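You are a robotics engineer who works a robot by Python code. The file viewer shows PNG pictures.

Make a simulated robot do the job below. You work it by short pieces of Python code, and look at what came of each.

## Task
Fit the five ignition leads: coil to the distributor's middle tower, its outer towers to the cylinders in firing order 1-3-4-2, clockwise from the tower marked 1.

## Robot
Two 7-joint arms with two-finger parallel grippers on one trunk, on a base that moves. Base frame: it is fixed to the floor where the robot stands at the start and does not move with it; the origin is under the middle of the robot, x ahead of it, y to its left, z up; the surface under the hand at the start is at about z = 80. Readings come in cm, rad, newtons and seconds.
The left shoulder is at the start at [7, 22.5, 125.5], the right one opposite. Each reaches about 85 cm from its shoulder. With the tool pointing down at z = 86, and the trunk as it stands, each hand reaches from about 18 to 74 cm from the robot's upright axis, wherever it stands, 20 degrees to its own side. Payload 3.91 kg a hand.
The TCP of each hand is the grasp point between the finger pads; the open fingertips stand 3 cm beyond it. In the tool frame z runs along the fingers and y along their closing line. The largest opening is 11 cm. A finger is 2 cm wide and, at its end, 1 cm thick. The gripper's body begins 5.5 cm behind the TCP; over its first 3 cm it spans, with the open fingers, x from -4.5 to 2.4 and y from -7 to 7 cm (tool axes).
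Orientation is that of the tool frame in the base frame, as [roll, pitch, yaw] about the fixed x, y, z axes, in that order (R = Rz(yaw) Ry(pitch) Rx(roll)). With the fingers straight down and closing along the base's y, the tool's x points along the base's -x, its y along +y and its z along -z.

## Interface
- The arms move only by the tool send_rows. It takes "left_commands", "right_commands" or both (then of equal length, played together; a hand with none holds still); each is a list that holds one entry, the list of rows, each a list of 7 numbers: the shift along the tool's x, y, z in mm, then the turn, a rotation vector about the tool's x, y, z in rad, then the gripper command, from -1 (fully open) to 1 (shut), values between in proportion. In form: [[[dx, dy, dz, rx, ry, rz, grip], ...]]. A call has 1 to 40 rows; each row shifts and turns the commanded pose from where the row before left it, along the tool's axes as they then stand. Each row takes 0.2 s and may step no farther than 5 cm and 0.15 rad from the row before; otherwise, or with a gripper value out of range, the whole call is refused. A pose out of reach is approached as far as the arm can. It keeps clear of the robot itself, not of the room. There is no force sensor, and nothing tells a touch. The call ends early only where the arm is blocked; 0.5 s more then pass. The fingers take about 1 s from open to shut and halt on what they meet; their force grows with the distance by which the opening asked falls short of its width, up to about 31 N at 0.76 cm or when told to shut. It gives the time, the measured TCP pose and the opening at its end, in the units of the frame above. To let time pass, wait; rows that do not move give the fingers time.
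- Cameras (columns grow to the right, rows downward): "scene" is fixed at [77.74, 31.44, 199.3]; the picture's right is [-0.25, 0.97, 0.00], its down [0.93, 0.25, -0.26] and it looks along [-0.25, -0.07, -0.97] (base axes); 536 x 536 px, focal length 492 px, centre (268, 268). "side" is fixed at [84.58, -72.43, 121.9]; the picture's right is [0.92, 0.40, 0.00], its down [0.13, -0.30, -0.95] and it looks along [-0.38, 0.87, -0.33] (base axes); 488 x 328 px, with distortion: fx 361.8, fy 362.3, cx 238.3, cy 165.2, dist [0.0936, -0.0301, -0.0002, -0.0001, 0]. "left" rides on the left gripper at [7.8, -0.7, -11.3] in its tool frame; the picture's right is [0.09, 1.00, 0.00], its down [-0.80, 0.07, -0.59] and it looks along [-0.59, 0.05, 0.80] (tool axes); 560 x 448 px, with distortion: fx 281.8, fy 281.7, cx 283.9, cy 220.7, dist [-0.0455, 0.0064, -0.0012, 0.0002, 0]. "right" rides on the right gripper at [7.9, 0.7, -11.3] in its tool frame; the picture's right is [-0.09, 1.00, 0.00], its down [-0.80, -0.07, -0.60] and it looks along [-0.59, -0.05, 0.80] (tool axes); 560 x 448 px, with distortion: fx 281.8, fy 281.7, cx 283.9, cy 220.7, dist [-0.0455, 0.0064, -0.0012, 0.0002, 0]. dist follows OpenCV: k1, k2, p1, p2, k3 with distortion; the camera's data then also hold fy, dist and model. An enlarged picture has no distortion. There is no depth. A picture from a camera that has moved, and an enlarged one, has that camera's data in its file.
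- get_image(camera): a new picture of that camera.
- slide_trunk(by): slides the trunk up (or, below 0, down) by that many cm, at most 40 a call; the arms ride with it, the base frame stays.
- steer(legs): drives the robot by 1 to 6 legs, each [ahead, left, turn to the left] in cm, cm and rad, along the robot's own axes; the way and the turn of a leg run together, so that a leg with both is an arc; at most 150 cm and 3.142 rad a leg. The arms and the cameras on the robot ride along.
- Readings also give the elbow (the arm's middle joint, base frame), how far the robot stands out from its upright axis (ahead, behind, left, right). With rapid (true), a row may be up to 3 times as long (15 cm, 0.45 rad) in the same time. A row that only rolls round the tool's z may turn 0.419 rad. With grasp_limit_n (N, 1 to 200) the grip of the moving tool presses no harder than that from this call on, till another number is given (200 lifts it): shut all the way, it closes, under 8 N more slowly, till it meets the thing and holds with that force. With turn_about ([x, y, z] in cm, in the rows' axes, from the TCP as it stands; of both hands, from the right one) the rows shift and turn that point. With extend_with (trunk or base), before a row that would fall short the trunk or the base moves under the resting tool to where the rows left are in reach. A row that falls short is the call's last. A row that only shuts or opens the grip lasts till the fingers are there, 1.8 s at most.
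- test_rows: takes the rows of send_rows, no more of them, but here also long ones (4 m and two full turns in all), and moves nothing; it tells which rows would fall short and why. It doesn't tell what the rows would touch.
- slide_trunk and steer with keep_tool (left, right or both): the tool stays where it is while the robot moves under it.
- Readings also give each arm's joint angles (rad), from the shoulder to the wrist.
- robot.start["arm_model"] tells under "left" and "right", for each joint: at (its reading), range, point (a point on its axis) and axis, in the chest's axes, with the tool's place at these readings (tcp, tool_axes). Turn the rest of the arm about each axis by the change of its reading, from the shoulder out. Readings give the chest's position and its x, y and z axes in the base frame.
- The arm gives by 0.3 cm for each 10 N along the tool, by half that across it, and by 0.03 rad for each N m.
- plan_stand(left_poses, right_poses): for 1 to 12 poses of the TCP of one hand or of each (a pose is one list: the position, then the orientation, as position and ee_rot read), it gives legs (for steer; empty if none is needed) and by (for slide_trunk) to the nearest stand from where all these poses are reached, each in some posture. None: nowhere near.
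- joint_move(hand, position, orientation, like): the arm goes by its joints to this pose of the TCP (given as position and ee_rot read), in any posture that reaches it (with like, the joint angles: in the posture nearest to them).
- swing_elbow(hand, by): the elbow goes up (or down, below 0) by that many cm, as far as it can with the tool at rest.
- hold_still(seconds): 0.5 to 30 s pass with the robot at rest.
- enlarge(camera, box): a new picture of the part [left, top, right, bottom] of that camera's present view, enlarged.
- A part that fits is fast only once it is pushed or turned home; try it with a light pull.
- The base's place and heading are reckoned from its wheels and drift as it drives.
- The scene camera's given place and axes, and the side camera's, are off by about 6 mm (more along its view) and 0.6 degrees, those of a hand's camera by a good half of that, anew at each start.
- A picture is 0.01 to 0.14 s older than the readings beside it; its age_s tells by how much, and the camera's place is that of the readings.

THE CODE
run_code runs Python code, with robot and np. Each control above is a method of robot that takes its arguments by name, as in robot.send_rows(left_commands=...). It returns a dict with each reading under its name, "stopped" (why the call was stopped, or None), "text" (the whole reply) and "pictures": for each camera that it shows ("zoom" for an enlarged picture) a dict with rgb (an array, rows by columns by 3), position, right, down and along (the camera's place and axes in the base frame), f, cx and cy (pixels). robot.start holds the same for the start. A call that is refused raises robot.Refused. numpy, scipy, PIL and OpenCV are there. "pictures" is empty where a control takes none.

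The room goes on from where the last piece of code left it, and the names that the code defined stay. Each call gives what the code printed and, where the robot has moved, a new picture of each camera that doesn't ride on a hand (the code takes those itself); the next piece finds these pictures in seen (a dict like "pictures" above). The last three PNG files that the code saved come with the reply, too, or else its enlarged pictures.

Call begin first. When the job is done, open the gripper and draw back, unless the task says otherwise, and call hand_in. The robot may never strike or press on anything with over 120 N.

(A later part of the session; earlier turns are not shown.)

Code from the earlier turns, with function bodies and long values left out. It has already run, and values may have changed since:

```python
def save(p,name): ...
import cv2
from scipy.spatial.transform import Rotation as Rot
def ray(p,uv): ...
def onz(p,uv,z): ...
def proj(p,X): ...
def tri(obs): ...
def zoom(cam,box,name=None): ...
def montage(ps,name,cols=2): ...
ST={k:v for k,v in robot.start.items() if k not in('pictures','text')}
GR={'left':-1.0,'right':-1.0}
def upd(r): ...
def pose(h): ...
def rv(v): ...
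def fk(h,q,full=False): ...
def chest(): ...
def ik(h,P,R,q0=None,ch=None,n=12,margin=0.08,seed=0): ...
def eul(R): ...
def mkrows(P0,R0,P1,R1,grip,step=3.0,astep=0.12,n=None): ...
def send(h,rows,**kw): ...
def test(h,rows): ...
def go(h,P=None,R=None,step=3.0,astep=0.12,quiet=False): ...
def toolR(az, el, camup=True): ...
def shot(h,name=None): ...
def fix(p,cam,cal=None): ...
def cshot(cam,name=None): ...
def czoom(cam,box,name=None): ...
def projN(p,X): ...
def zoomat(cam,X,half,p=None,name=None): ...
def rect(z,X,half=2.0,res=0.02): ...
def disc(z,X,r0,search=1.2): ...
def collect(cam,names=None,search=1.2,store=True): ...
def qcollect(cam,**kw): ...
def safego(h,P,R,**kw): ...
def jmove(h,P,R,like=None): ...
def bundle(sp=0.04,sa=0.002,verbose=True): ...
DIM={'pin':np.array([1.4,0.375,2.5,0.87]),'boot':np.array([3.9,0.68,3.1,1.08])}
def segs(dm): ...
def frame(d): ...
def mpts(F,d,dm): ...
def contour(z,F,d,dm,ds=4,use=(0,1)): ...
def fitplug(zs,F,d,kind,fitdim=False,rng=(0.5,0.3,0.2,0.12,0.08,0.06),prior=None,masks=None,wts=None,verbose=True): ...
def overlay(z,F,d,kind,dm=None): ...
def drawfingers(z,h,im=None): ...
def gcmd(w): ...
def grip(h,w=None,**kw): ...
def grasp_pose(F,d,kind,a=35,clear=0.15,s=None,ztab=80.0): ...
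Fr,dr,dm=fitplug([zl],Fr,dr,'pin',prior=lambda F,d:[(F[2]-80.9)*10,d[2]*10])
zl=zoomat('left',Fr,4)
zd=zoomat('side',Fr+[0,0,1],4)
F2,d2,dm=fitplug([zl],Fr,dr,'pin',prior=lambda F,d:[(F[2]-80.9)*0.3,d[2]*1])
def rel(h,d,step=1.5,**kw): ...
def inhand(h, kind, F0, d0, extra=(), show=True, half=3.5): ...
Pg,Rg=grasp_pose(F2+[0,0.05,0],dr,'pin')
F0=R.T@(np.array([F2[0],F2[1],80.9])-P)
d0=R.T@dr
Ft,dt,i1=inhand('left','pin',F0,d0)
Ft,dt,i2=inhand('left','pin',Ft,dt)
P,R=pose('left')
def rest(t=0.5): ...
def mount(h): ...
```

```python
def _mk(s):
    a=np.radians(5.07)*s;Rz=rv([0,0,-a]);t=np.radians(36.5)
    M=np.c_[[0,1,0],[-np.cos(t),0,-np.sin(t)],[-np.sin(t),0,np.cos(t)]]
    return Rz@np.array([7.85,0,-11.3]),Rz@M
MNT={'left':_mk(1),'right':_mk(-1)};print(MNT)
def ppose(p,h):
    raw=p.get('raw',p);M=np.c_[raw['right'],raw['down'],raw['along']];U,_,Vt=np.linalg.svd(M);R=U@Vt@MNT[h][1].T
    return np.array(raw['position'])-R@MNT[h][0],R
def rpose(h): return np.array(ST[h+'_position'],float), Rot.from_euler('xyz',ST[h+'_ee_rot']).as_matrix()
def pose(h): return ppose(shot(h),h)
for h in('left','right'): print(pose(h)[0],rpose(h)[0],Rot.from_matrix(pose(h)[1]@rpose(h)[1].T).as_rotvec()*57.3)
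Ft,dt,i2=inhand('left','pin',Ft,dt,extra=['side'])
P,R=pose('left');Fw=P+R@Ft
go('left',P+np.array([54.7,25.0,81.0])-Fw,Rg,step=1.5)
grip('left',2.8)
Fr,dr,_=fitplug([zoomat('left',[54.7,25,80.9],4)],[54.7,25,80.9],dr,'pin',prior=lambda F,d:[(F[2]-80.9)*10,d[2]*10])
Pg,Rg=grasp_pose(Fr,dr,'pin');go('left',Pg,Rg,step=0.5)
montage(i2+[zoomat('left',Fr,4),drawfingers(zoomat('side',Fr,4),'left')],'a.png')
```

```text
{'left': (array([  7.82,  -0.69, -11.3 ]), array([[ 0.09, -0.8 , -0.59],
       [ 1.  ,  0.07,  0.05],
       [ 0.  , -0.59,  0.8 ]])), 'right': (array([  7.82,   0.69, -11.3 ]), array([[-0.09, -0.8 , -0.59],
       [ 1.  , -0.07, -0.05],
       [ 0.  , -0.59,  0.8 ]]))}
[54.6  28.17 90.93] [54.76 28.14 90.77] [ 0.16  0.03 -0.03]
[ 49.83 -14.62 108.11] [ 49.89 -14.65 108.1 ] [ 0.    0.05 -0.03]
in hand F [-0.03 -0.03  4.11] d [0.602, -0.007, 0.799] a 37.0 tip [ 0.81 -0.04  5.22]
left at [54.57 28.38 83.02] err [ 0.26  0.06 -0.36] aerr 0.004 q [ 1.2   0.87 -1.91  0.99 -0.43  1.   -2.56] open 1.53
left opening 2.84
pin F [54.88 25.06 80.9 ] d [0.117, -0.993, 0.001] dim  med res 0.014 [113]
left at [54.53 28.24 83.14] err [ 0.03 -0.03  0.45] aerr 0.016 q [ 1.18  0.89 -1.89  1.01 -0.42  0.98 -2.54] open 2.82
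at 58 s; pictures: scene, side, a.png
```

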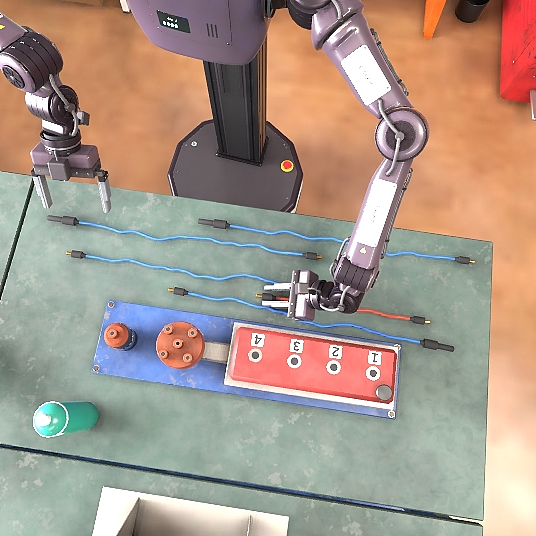

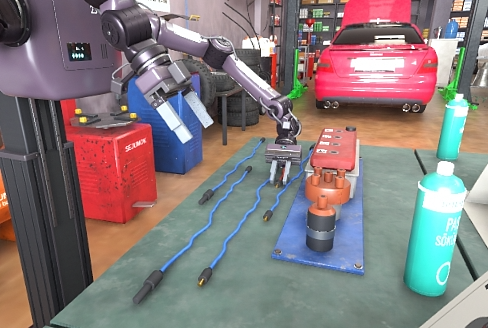

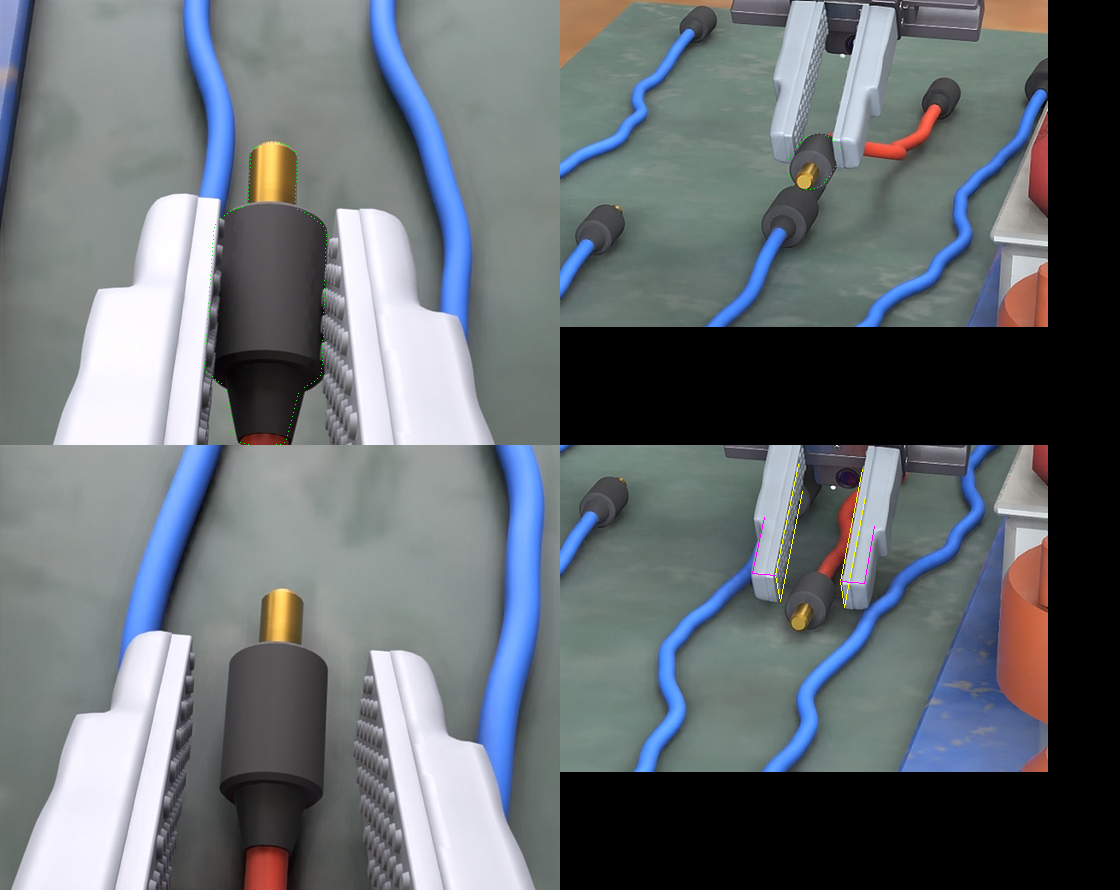

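```python
P,R=pose('left');print(P,'rot err (tool axes)',Rot.from_matrix(Rg.T@R).as_rotvec()*57.3,'corner',P+R@[-1,0,3])
print(ST['left_elbow'],ST['chest position'])
z1=zoomat('side',P+[0,4,1],9);z2=zoomat('scene',P+[0,8,2],14);z3=zoomat('side',P+R@[-1,0,3],2.5)
z4=zoomat('right',P+[0,-3,0],10)
rel('left',[0,0,0.5])
montage([z1,z2,z3]+([z4] if z4 else []),'a.png')
P,R=pose('left');print(P,'rot err (tool axes)',Rot.from_matrix(Rg.T@R).as_rotvec()*57.3,'corner',P+R@[-1,0,3])
```

```text
[54.53 28.24 83.14] rot err (tool axes) [0.76 0.28 0.43] corner [54.8  26.36 80.61]
[25.8, 44.41, 117.67] [0.3, 0.03, 125.99]
left at [54.55 28.09 83.2 ] err [ 0.01 -0.15 -0.43] aerr 0.009 q [ 1.19  0.89 -1.89  1.02 -0.43  0.97 -2.54] open 2.82
[54.55 28.09 83.2 ] rot err (tool axes) [ 0.62  0.05 -0.03] corner [54.8  26.22 80.67]
at 58 s; pictures: scene, side, a.png
```

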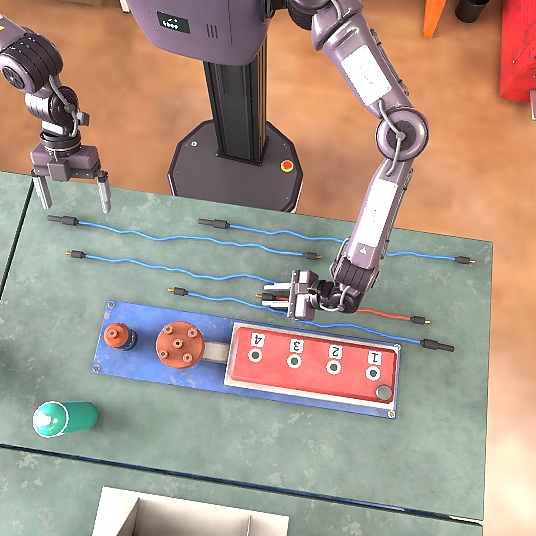

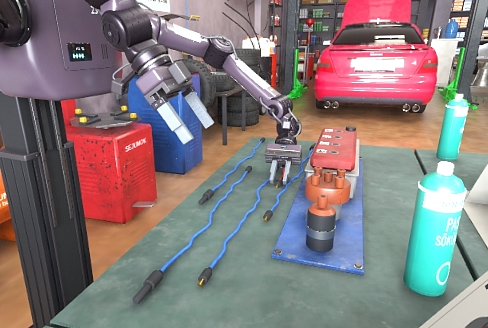

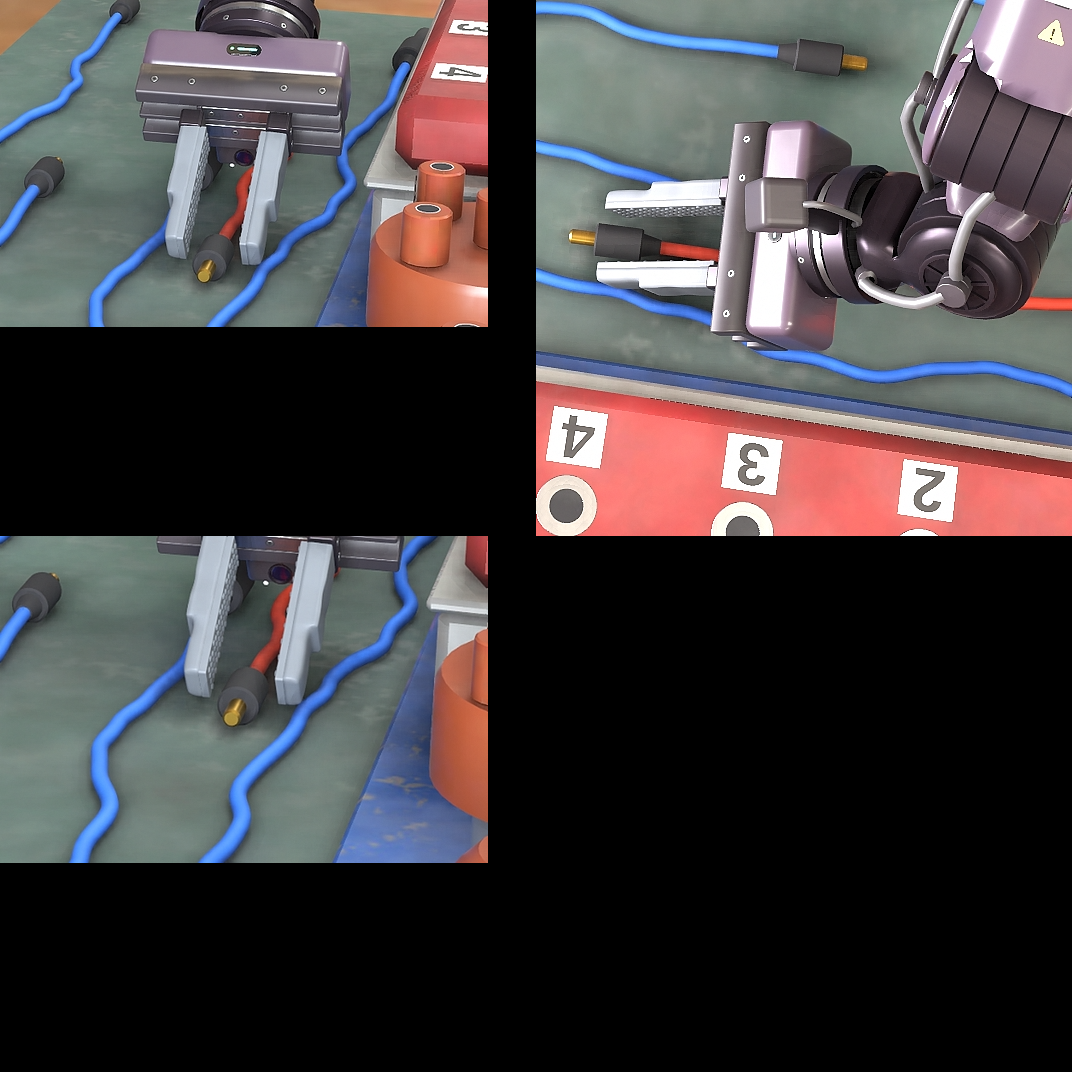

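```python
go('left',pose('left')[0]+[0,0,3],Rg)
go('left',[55.0,14,86],Rg)
go('left',[55.0,14,83.5],Rg,step=1)
P0,R0=pose('left')
for i in range(6):
    send('left',[list(np.r_[R0.T@[0,0,-2.0],0,0,0,GR['left']])]);rest()
    P,R=pose('left');print('cmd %.2f'%(P0[2]-0.2*(i+1)),P,'corner %.2f'%(P+R@[-1,0,3])[2],Rot.from_matrix(R0.T@R).as_rotvec()*57.3)
    if P[2]-(P0[2]-0.2*(i+1))>0.2: break
z3=zoomat('side',P+R@[-1,0,3],2.5)
rel('left',[0,0,3])
montage([z3,shot('left')],'a.png')
```

```text
left at [54.51 28.21 86.18] err [-0.04  0.12 -0.03] aerr 0.006 q [ 1.27  0.94 -1.91  1.11 -0.48  0.96 -2.53] open 2.82
left at [55.   14.04 86.03] err [0.   0.04 0.03] aerr 0.005 q [ 1.21  0.82 -1.78  1.3  -0.43  0.65 -2.37] open 2.82
left at [55.01 13.96 83.65] err [ 0.01 -0.04  0.15] aerr 0.006 q [ 1.16  0.77 -1.79  1.23 -0.39  0.67 -2.39] open 2.82
cmd 83.45 [54.92 13.91 83.35] corner 80.81 [-0.03 -0.02 -0.06]
cmd 83.25 [55.02 13.79 83.34] corner 80.80 [-0.09  0.08 -0.11]
cmd 83.05 [55.15 13.88 83.22] corner 80.68 [-0.19  0.28 -0.11]
cmd 82.85 [54.92 13.83 83.21] corner 80.68 [-0.13  0.42 -0.25]
left at [55.06 13.75 85.79] err [ 0.14 -0.07 -0.42] aerr 0.008 q [ 1.2   0.81 -1.78  1.29 -0.42  0.65 -2.37] open 2.84
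at 66 s; pictures: scene, side, a.png
```

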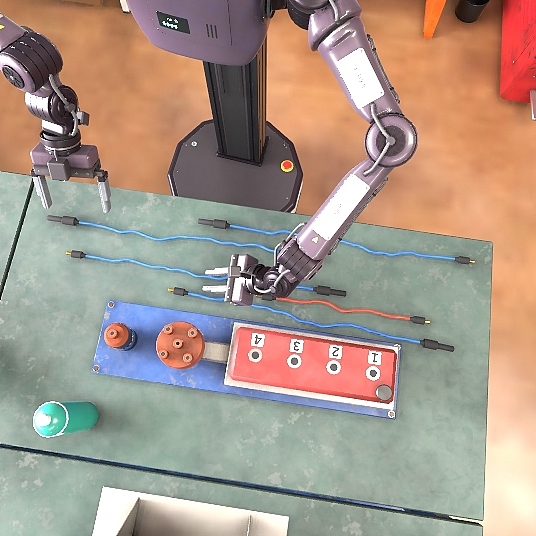

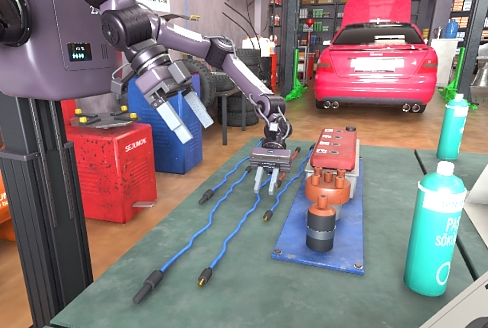

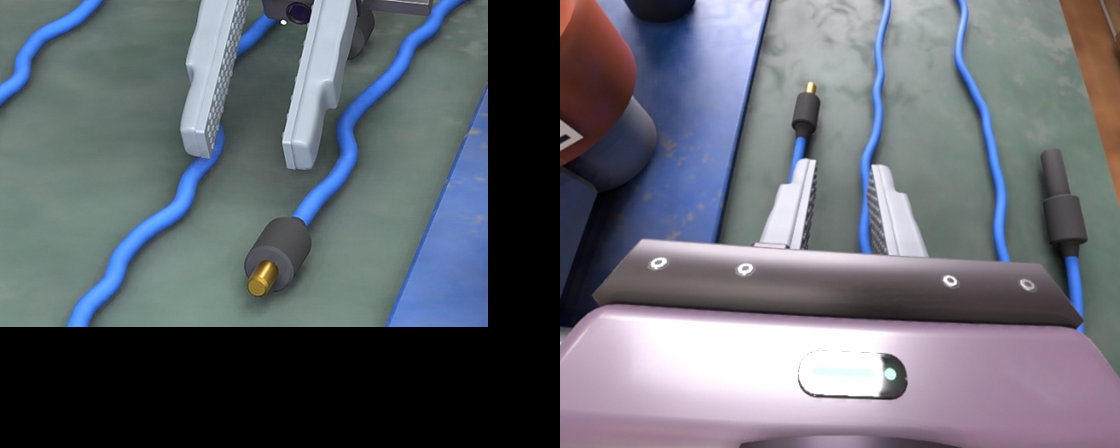

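```python
grip('left',0.8)
go('left',[55.6,14,83.3],Rg,step=1)
P0,R0=pose('left')
for i in range(6):
    send('left',[list(np.r_[R0.T@[0,0,-2.0],0,0,0,GR['left']])]);rest()
    P,R=pose('left');print('cmd %.2f'%(P0[2]-0.2*(i+1)),P,'corner %.2f'%(P+R@[-1,0,3])[2],Rot.from_matrix(R0.T@R).as_rotvec()*57.3)
    if P[2]-(P0[2]-0.2*(i+1))>0.15: break
z3=zoomat('side',P+R@[-1,0,3],2.5)
rel('left',[0,0,4])
montage([z3,zoomat('scene',[55,26,80.5],4)],'a.png')
```

```text
left opening 0.87
left at [55.47 14.04 82.99] err [-0.13  0.04 -0.31] aerr 0.006 q [ 1.15  0.76 -1.79  1.19 -0.39  0.68 -2.39] open 0.87
cmd 82.79 [55.55 14.08 83.  ] corner 80.45 [-0.02  0.05 -0.04]
left at [55.62 14.08 87.05] err [ 0.07 -0.    0.06] aerr 0.001 q [ 1.22  0.82 -1.78  1.31 -0.44  0.65 -2.35] open 0.87
at 70 s; pictures: scene, side, a.png
```

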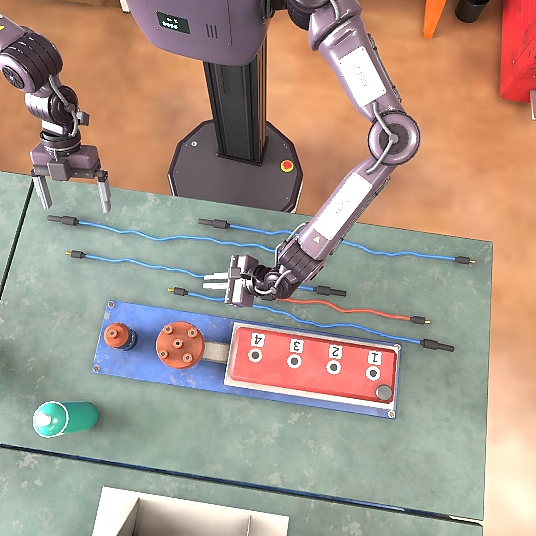

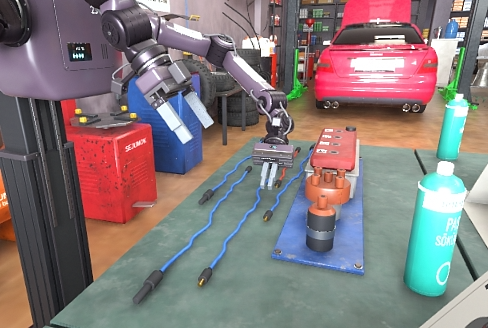

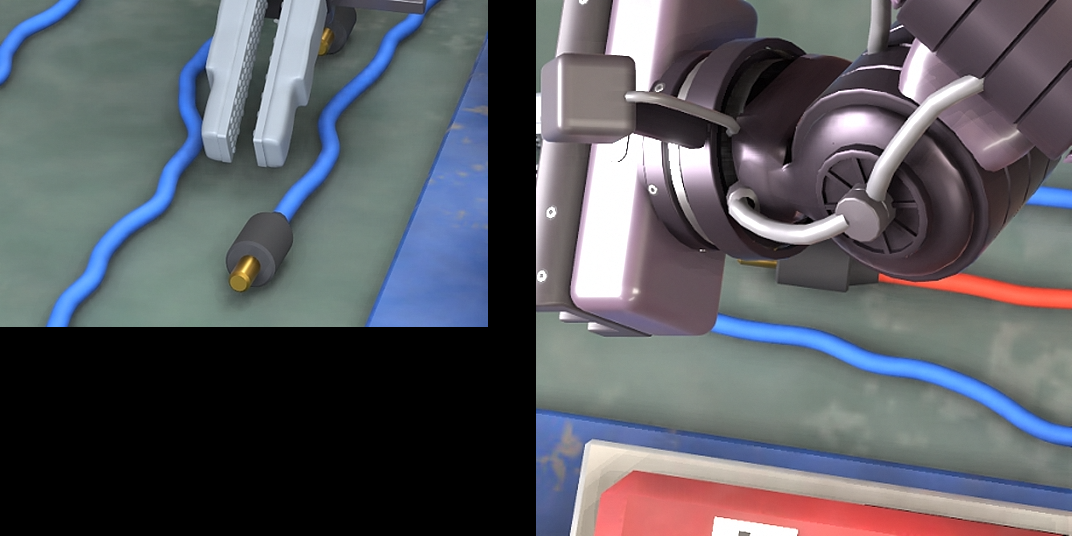

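```python
go('left',[55.9,14,83.5],Rg,step=1);rest()
P0,R0=pose('left');Xc=P0+R0@[-1,0,3]
def grey(z): return z['rgb'].astype(np.float32).mean(2)
zr=zoomat('side',Xc,2.5);u,v=projN(zr,P0+R0@[0,0,3]).astype(int);T=grey(zr)[v-60:v+5,u-32:u+32];sc=zr['f']/((Xc-zr['position'])@zr['along'])
def track(z):
    s=cv2.matchTemplate(cv2.resize(grey(z),None,fx=3,fy=3,interpolation=cv2.INTER_CUBIC),cv2.resize(T,None,fx=3,fy=3,interpolation=cv2.INTER_CUBIC),cv2.TM_CCOEFF_NORMED);j,i=np.unravel_index(s.argmax(),s.shape);return np.array([i/3-(u-32),j/3-(v-60)])/sc
print(P0,rpose('left')[0])
for i in range(7):
    send('left',[list(np.r_[R0.T@[0,0,-2.0],0,0,0,GR['left']])]);rest()
    P,R=pose('left');tk=track(zoomat('side',Xc,2.5));print('cmd %.2f'%(P0[2]-0.2*(i+1)),P,rpose('left')[0],'corner %.2f'%(P+R@[-1,0,3])[2],Rot.from_matrix(R0.T@R).as_rotvec()*57.3,'seen',tk[0].round(2),(tk[1]/0.91).round(2))
    if P[2]-(P0[2]-0.2*(i+1))>0.33: break
z3=zoomat('side',Xc,2.5)
rel('left',[0,0,4])
montage([zr,z3],'a.png')
```

```text
left at [55.81 14.1  83.46] err [-0.09  0.1  -0.04] aerr 0.006 q [ 1.16  0.76 -1.79  1.19 -0.39  0.68 -2.38] open 0.87
[55.79 14.09 83.48] [55.79 14.16 83.54]
cmd 83.28 [55.8  14.02 83.27] [55.85 14.08 83.3 ] corner 80.72 [-0.07  0.11  0.01] seen 0.04 0.24
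cmd 83.08 [55.81 13.97 83.16] [55.89 14.17 82.98] corner 80.61 [-0.08  0.12 -0.  ] seen 0.04 0.45
cmd 82.88 [55.78 13.94 82.94] [55.89 14.17 82.96] corner 80.39 [-0.05  0.1  -0.  ] seen 0.05 0.64
cmd 82.68 [55.86 14.14 82.66] [55.8  14.09 82.6 ] corner 80.11 [ 0.01 -0.02  0.04] seen 0.05 0.85
cmd 82.48 [55.82 14.17 82.6 ] [55.89 14.07 82.45] corner 80.06 [-0.02  0.14  0.06] seen 0.06 1.01
cmd 82.28 [55.86 14.07 82.52] [55.89 14.08 82.44] corner 79.99 [-0.02  0.49  0.02] seen 0.08 0.99
cmd 82.08 [55.81 14.06 82.6 ] [55.89 14.09 82.44] corner 80.08 [-0.05  0.66  0.12] seen 0.08 0.99
left at [56.   13.95 86.21] err [ 0.19 -0.11 -0.39] aerr 0.011 q [ 1.21  0.8  -1.78  1.27 -0.43  0.66 -2.36] open 0.87
at 80 s; pictures: scene, side, a.png
```

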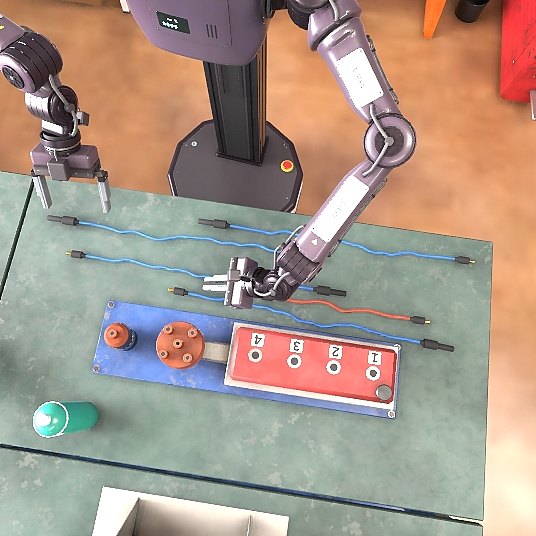

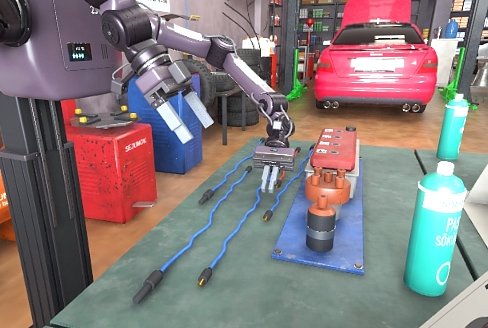

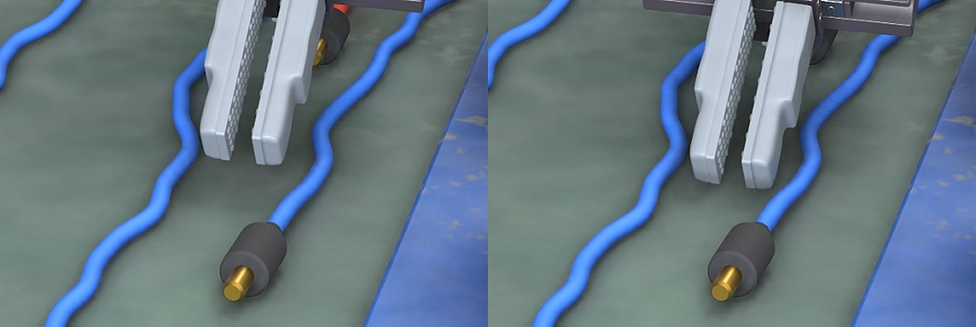

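```python
def meas(h):
    P1,R1=pose(h);P2,R2=rpose(h);return (P1+P2)/2,R1@rv(Rot.from_matrix(R1.T@R2).as_rotvec()/2)
CMD={h:meas(h) for h in('left','right')}
def blend(h,g):
    P,R=CMD[h];Pm,Rm=meas(h);CMD[h]=(P+g*(Pm-P),R@rv(g*Rot.from_matrix(R.T@Rm).as_rotvec()))
def go(h,P=None,R=None,step=3.0,astep=0.12,quiet=False,contact=False,check=True):
    P0,R0=CMD[h];P=P0 if P is None else np.array(P,float);R=R0 if R is None else R
    rows=mkrows(P0,R0,P,R,GR[h],step,astep)
    if check:
        t=test(h,mkrows(P0,R0,P,R,GR[h],4,0.14)[:40])
        if 'every row is in reach' not in t: print('NOT RUN:',t);raise RuntimeError('out of reach')
    r=send(h,rows);Pm,Rm=meas(h);CMD[h]=(P,R);e=Pm-P;ae=Rot.from_matrix(R.T@Rm).as_rotvec()
    if not quiet: print(h,'cmd',P,'err',e,'aerr',ae*57.3,'q',np.array(ST[h+'_joint angles']),'open',ST[h+'_opening'])
    if r.get('stopped') or np.linalg.norm(e)>1.5:
        CMD[h]=(Pm,Rm);print(r['text'][:300]);raise RuntimeError('stopped')
    if not contact: blend(h,0.6 if np.linalg.norm(P-P0)>6 else 0.25)
    return e
def rel(h,d,step=1.5,**kw): return go(h,CMD[h][0]+np.array(d,float),None,step=step,**kw)
_jm=jmove
def jmove(h,P,R,like=None):
    r=_jm(h,np.array(P,float),R,like);CMD[h]=(np.array(P,float),R);blend(h,0.5);return r
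def tablefit(h,F,d,kind,cams=None,ztab=80.0):
    zs=[zoomat(c,F,4.5) for c in (cams or [h])];zc=ztab+DIM[kind][3]
    F,d,_=fitplug(zs,F,d,kind,rng=(0.8,0.5,0.3,0.2,0.12,0.08,0.06),prior=lambda F,d:[(F[2]-zc)*10,d[2]*10])
    return F,d,[overlay(z,F,d,kind) for z in zs]
def pick(h,F,d,kind,w,a=35,s=None,off=(0,0,0),ztab=80.0):
    Pg,Rg=grasp_pose(F,d,kind,a,s=s,ztab=ztab)
    if abs(GR[h]-gcmd(w))>0.01: grip(h,w)
    go(h,Pg+[0,0,2.5],Rg)
    F,d,im=tablefit(h,F,d,kind,ztab=ztab);Pp,Rp=pose(h)
    Ft=Rp.T@(F-Pp);P,R=CMD[h];F=P+R@Ft;d=R@Rp.T@d   # free of the picture's pose noise
    Pg,Rg=grasp_pose(F,d,kind,a,s=s,ztab=ztab);Pg=Pg+np.array(off)
    go(h,Pg+[0,0,1.5],Rg,step=1,quiet=True);e=go(h,Pg,Rg,step=0.5,contact=True)
    return F,d,im+[zoomat(h,F,4.5)],e
Fr,dr,ims,e=pick('left',Fr,dr,'pin',2.4,off=(-0.05,0,0))
montage(ims+[zoomat('side',Fr,3)],'a.png')
```

```text
left opening 2.36
left cmd [54.5  28.27 85.19] err [-0.03 -0.17 -0.25] aerr [-0.07  0.5   0.08] q [ 1.24  0.92 -1.9   1.07 -0.45  0.97 -2.53] open 2.36
pin F [54.78 24.97 80.9 ] d [0.117, -0.993, 0.001] dim  med res 0.010 [113]
left cmd [54.47 28.29 82.69] err [-0.12  0.08 -0.03] aerr [-0.36 -0.08  0.05] q [ 1.19  0.87 -1.91  0.99 -0.41  0.99 -2.54] open 2.36
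at 85 s; pictures: scene, side, a.png
```

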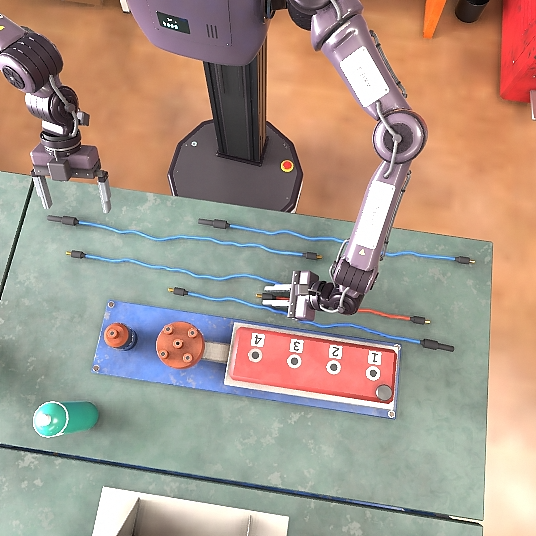

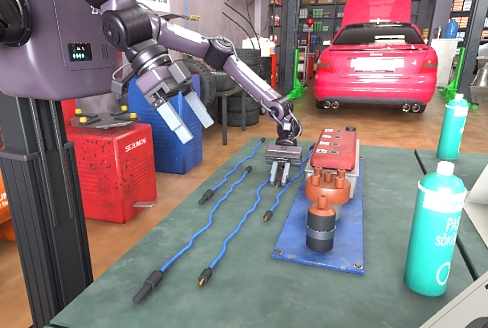

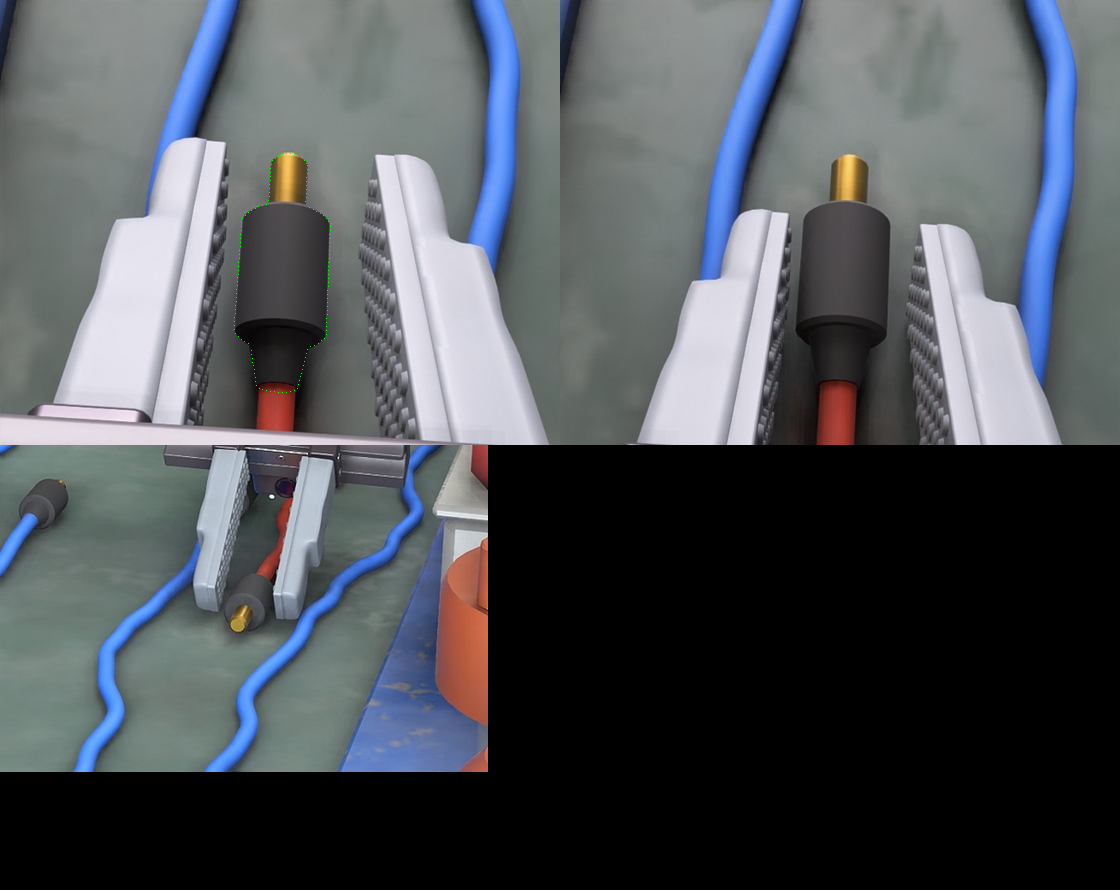

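```python
grip('left')
Ft,dt,i1=inhand('left','pin',np.array([0.39,0,3.68]),np.array([0.574,0,0.819]))
rel('left',[0,0,6]);go('left',[51,36,105],step=2)
Ft,dt,i2=inhand('left','pin',Ft,dt)
montage(i1+i2+[czoom('side',[180,40,380,230]),czoom('scene',[250,180,480,370])],'a.png')
```

```text
left opening 1.54
in hand F [0.41 0.01 4.22] d [0.59, 0.004, 0.807] a 36.2 tip [1.24 0.02 5.35]
left cmd [54.47 28.29 88.69] err [ 0.01  0.01 -0.01] aerr [-0.34 -0.01  0.04] q [ 1.34  0.99 -1.92  1.18 -0.51  0.95 -2.52] open 1.54
left cmd [ 51.  36. 105.] err [0.04 0.06 0.13] aerr [-0.27  0.03  0.04] q [ 1.86  1.24 -2.07  1.34 -1.02  1.06 -2.72] open 1.54
in hand F [0.44 0.01 4.14] d [0.6, 0.004, 0.8] a 36.8 tip [1.28 0.02 5.26]
at 90 s; pictures: scene, side, a.png
```

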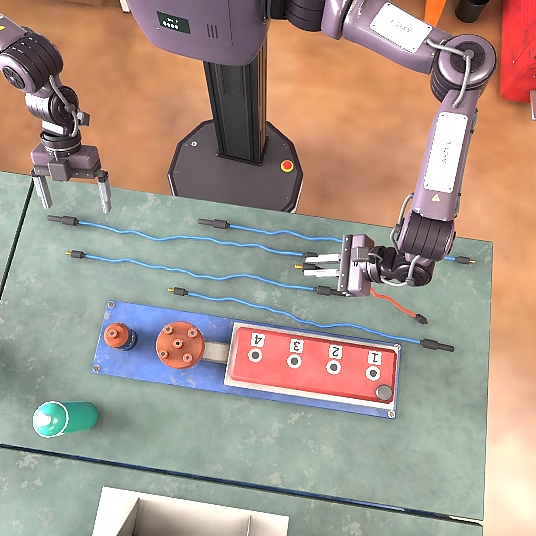

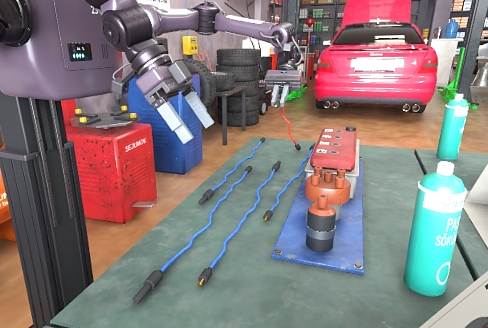

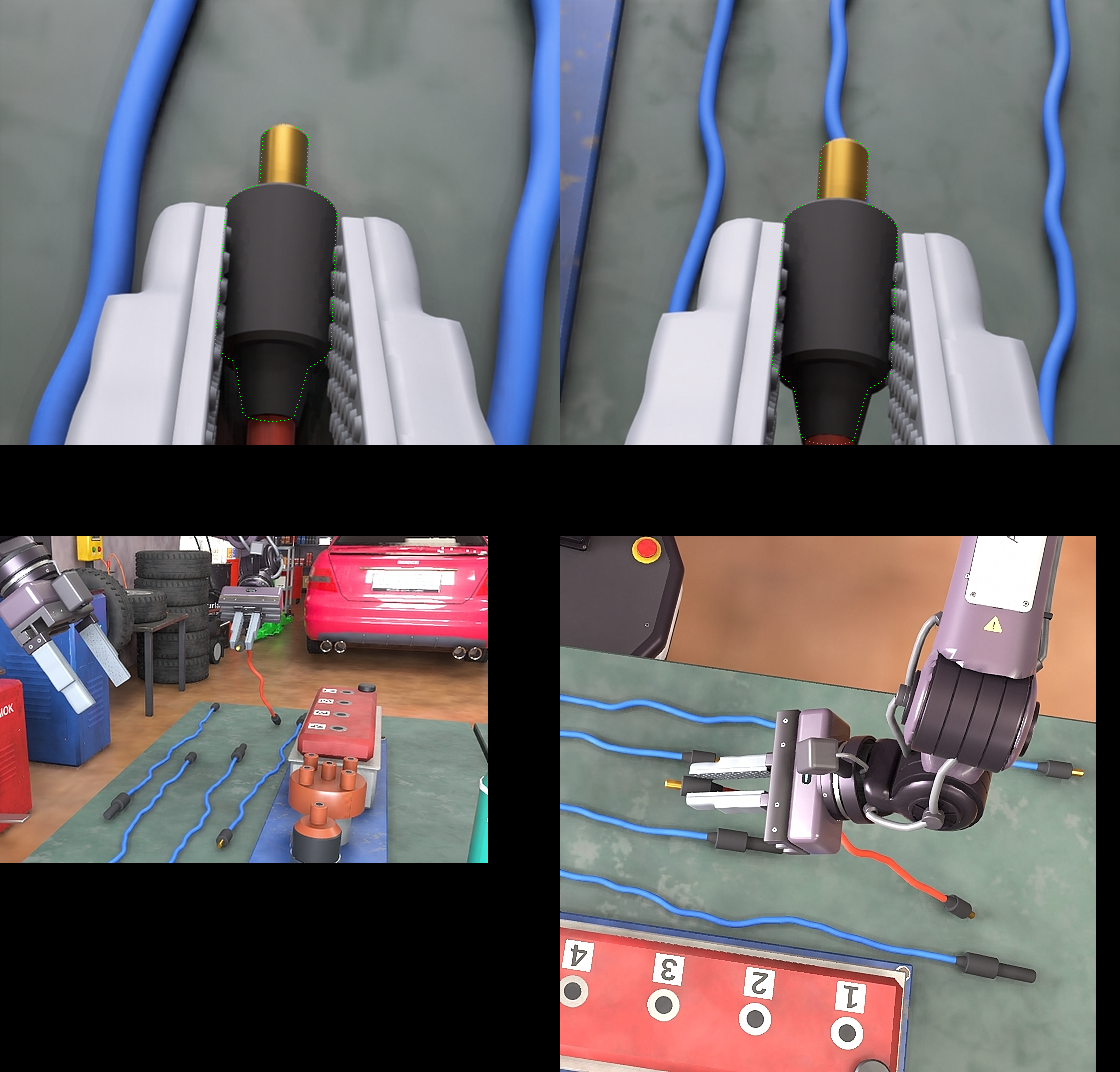

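```python
def Rz(deg): return rv([0,0,np.radians(deg)])
def pathrows(h,way,step=3.0,astep=0.12):
    P0,R0=CMD[h];rows=[]
    for P,R in way:
        P=np.array(P,float);rows+=mkrows(P0,R0,P,R,GR[h],step,astep);P0,R0=P,R
    return rows
def follow(h,way,step=3.0,astep=0.12):
    t=test(h,pathrows(h,way,5,0.25)[:40])
    if 'every row is in reach' not in t: print('NOT RUN:',t);raise RuntimeError('out of reach')
    for P,R in way: go(h,P,R,step,astep,check=False)
way=[([47,32,118],toolR(-85,40)),([47,30,118],toolR(-90,55)@Rz(80)),([47,27,118],toolR(-80,75)@Rz(140)),([48,25,116],toolR(-60,78,False)),([50,24,114],rv([0.35,0,0])@toolR(-25,58,False))]
for P,R in way: print('cable dir',-R@dt)
print(test('left',pathrows('left',way,5,0.25)))
```

```text
cable dir [-0.08  1.    0.05]
cable dir [0.59 0.54 0.6 ]
cable dir [ 0.42 -0.17  0.89]
cable dir [ 0.21 -0.37  0.91]
cable dir [ 0.07 -0.38  0.92]
left hand would fall short: row 6, 7, 8, 9, 10, 11, 12, 13, 14, 15, 16, 17, 18 (row 6: joint 3, 7 at its end (1 is at the shoulder); short by 0.0 cm and 0.192 rad; another posture of the arm reaches the last pose; with extend_with the robot looks for a place from which the rows are in reach)
at 90 s; pictures: scene, side
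```

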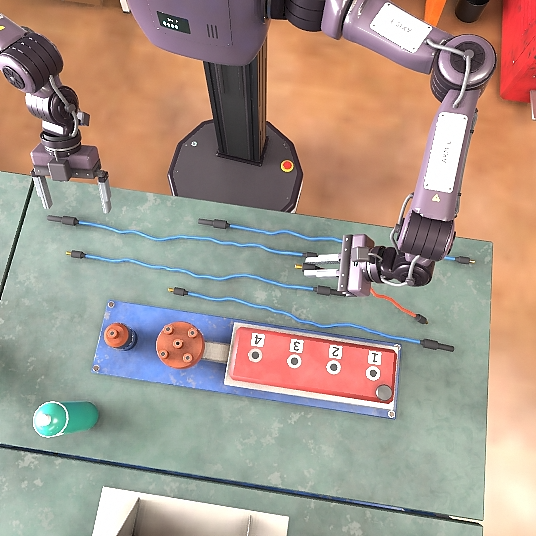

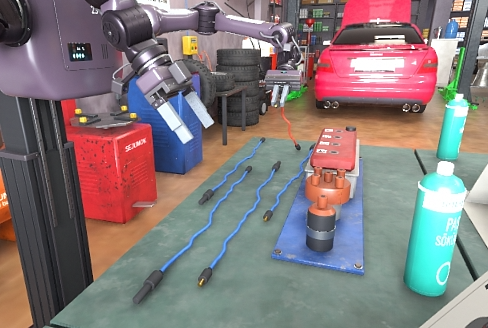

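```python
way=[([48,36,117],toolR(-80,38)@Rz(-20)),([49,33,117],toolR(-60,45)@Rz(-90)),([50,28,116],toolR(-25,55)@Rz(-135))]
for P,R in way: print('cable dir',-R@dt)
follow('left',way,step=2,astep=0.08);rest(1.5)
montage([czoom('side',[140,0,380,230]),czoom('scene',[160,150,420,370])],'a.png')
```

```text
cable dir [-0.37  0.93  0.05]
cable dir [-0.8   0.19  0.56]
cable dir [-0.28 -0.34  0.9 ]
left cmd [ 48.  36. 117.] err [-0.11  0.12 -0.2 ] aerr [-0.3   0.08  0.01] q [ 2.11  1.36 -1.9   1.48 -1.42  0.95 -2.33] open 1.54
left cmd [ 49.  33. 117.] err [ 0.03  0.05 -0.03] aerr [-0.11  0.2   0.34] q [ 2.01  1.5  -1.69  1.81 -1.2   0.58 -0.51] open 1.54
left cmd [ 50.  28. 116.] err [0.13 0.12 0.06] aerr [-0.41  0.03  0.2 ] q [ 2.02  1.37 -1.64  2.09 -1.26  0.07  1.13] open 1.54
at 102 s; pictures: scene, side, a.png
```

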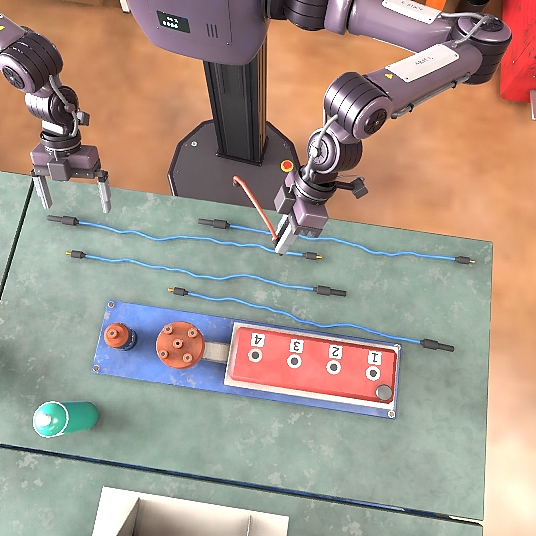

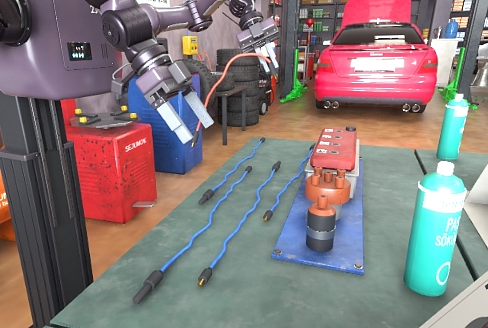

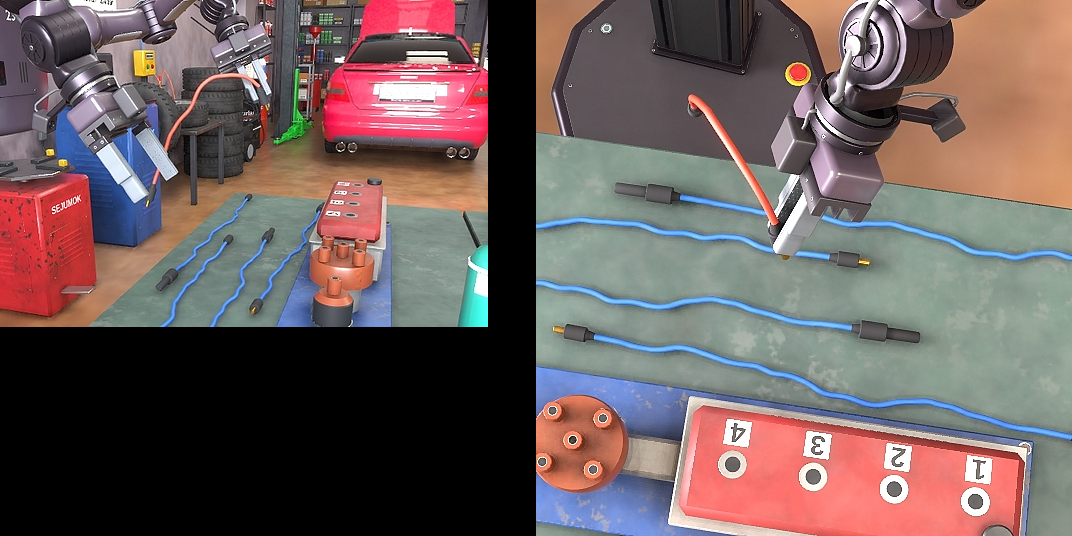

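```python
def lean(az,deg):
    a=np.radians(az);return rv(np.cross([0,0,1],[np.cos(a),np.sin(a),0])*np.radians(deg))
def insR(dt,az):
    # tool orientation that holds tool-frame direction dt straight down, tool z towards azimuth az
    a=np.degrees(np.arctan2(dt[0],dt[2]));R=toolR(az,90-a,False);d=R@dt;ax=np.cross(d,[0,0,-1]);return rv(ax)@R
go('right',[45,-22,108],toolR(20,55,False))
go('left',[56,23,116],lean(290,22)@insR(dt,-15),step=1.5,astep=0.05);rest(3)
z1=czoom('side',[160,0,360,200]);z2=czoom('scene',[130,170,330,370])
montage([z1,z2,shot('right'),shot('left')],'a.png')
```

```text
right cmd [ 45. -22. 108.] err [ 0.04 -0.1  -0.17] aerr [0.18 0.04 0.34] q [ 2.15  1.34 -2.01  2.38 -1.09 -0.21  2.24] open 11.0
left cmd [ 56.  23. 116.] err [0.12 0.07 0.06] aerr [-0.12  0.09 -0.13] q [ 2.29  0.74 -2.03  1.83 -1.36  0.01  2.24] open 1.54
at 114 s; pictures: scene, side, a.png
```

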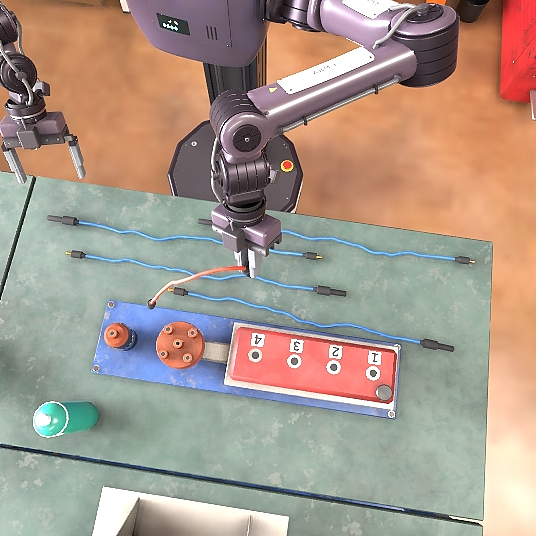

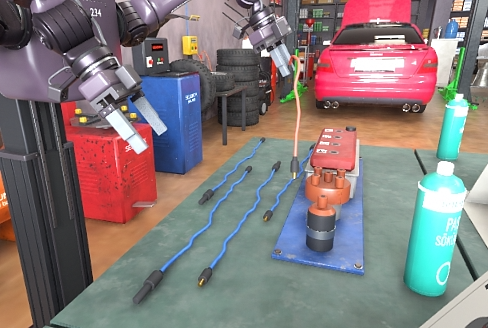

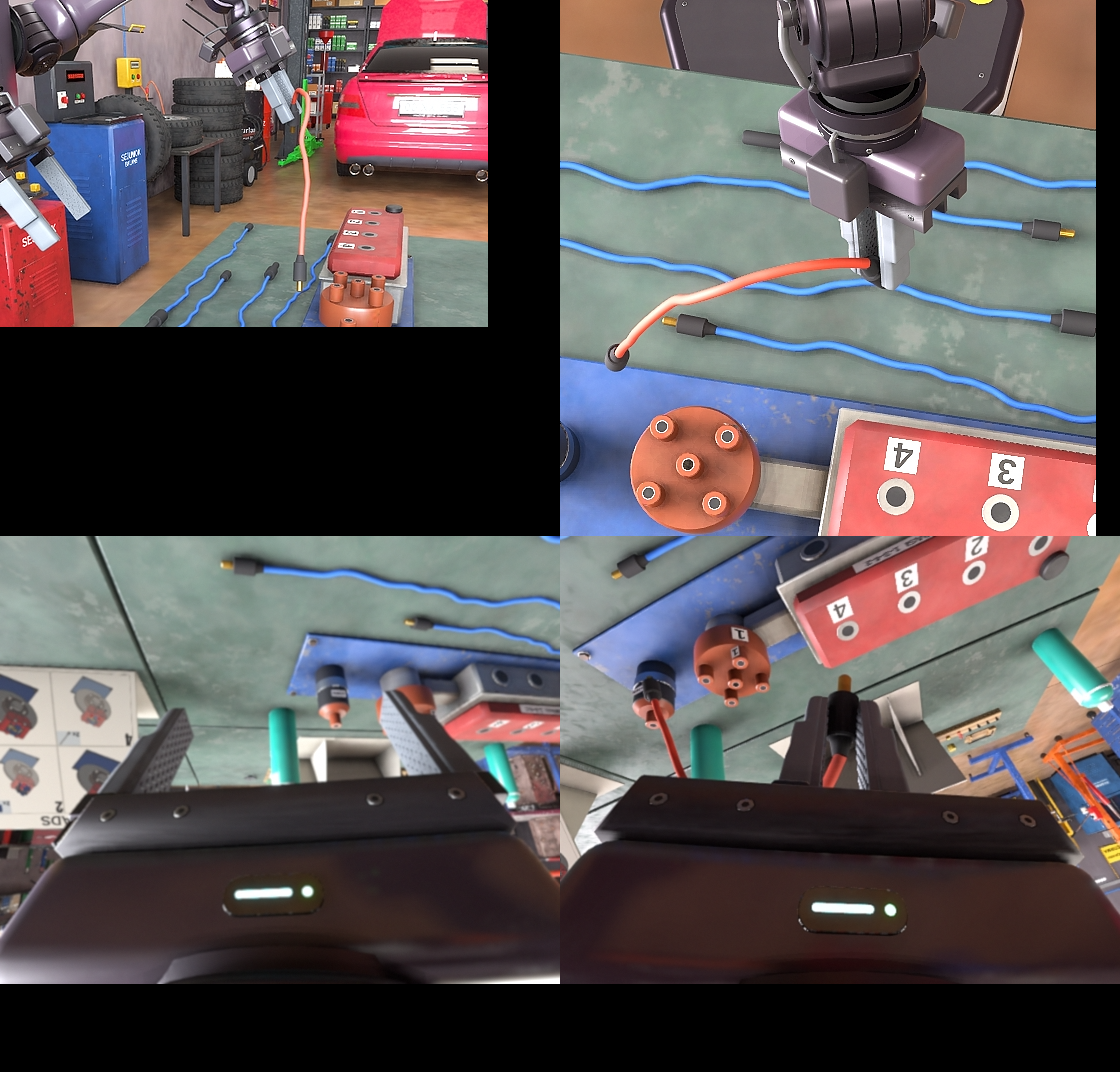

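```python
print(tri([(z1,(300,272)),(z2,(616-560,358))]))
go('left',[51,23,119],step=0.7,astep=0.05);rest(4)
X0=tri([(z1,(300,272)),(z2,(616-560,358))])[0]+[-5,0,3]
ims=[]
for i in range(2):
    za=zoomat('side',X0,5);zb=zoomat('scene',X0,5);ims+=[za,zb];rest(0.7)
montage(ims,'a.png')
```

```text
(array([65.21,  3.2 , 95.03]), [0.05, 0.05])
left cmd [ 51.  23. 119.] err [-0.03  0.02 -0.08] aerr [-0.05  0.03 -0.06] q [ 2.56  0.75 -2.18  2.02 -1.32  0.15  2.35] open 1.54
at 125 s; pictures: scene, side, a.png
```

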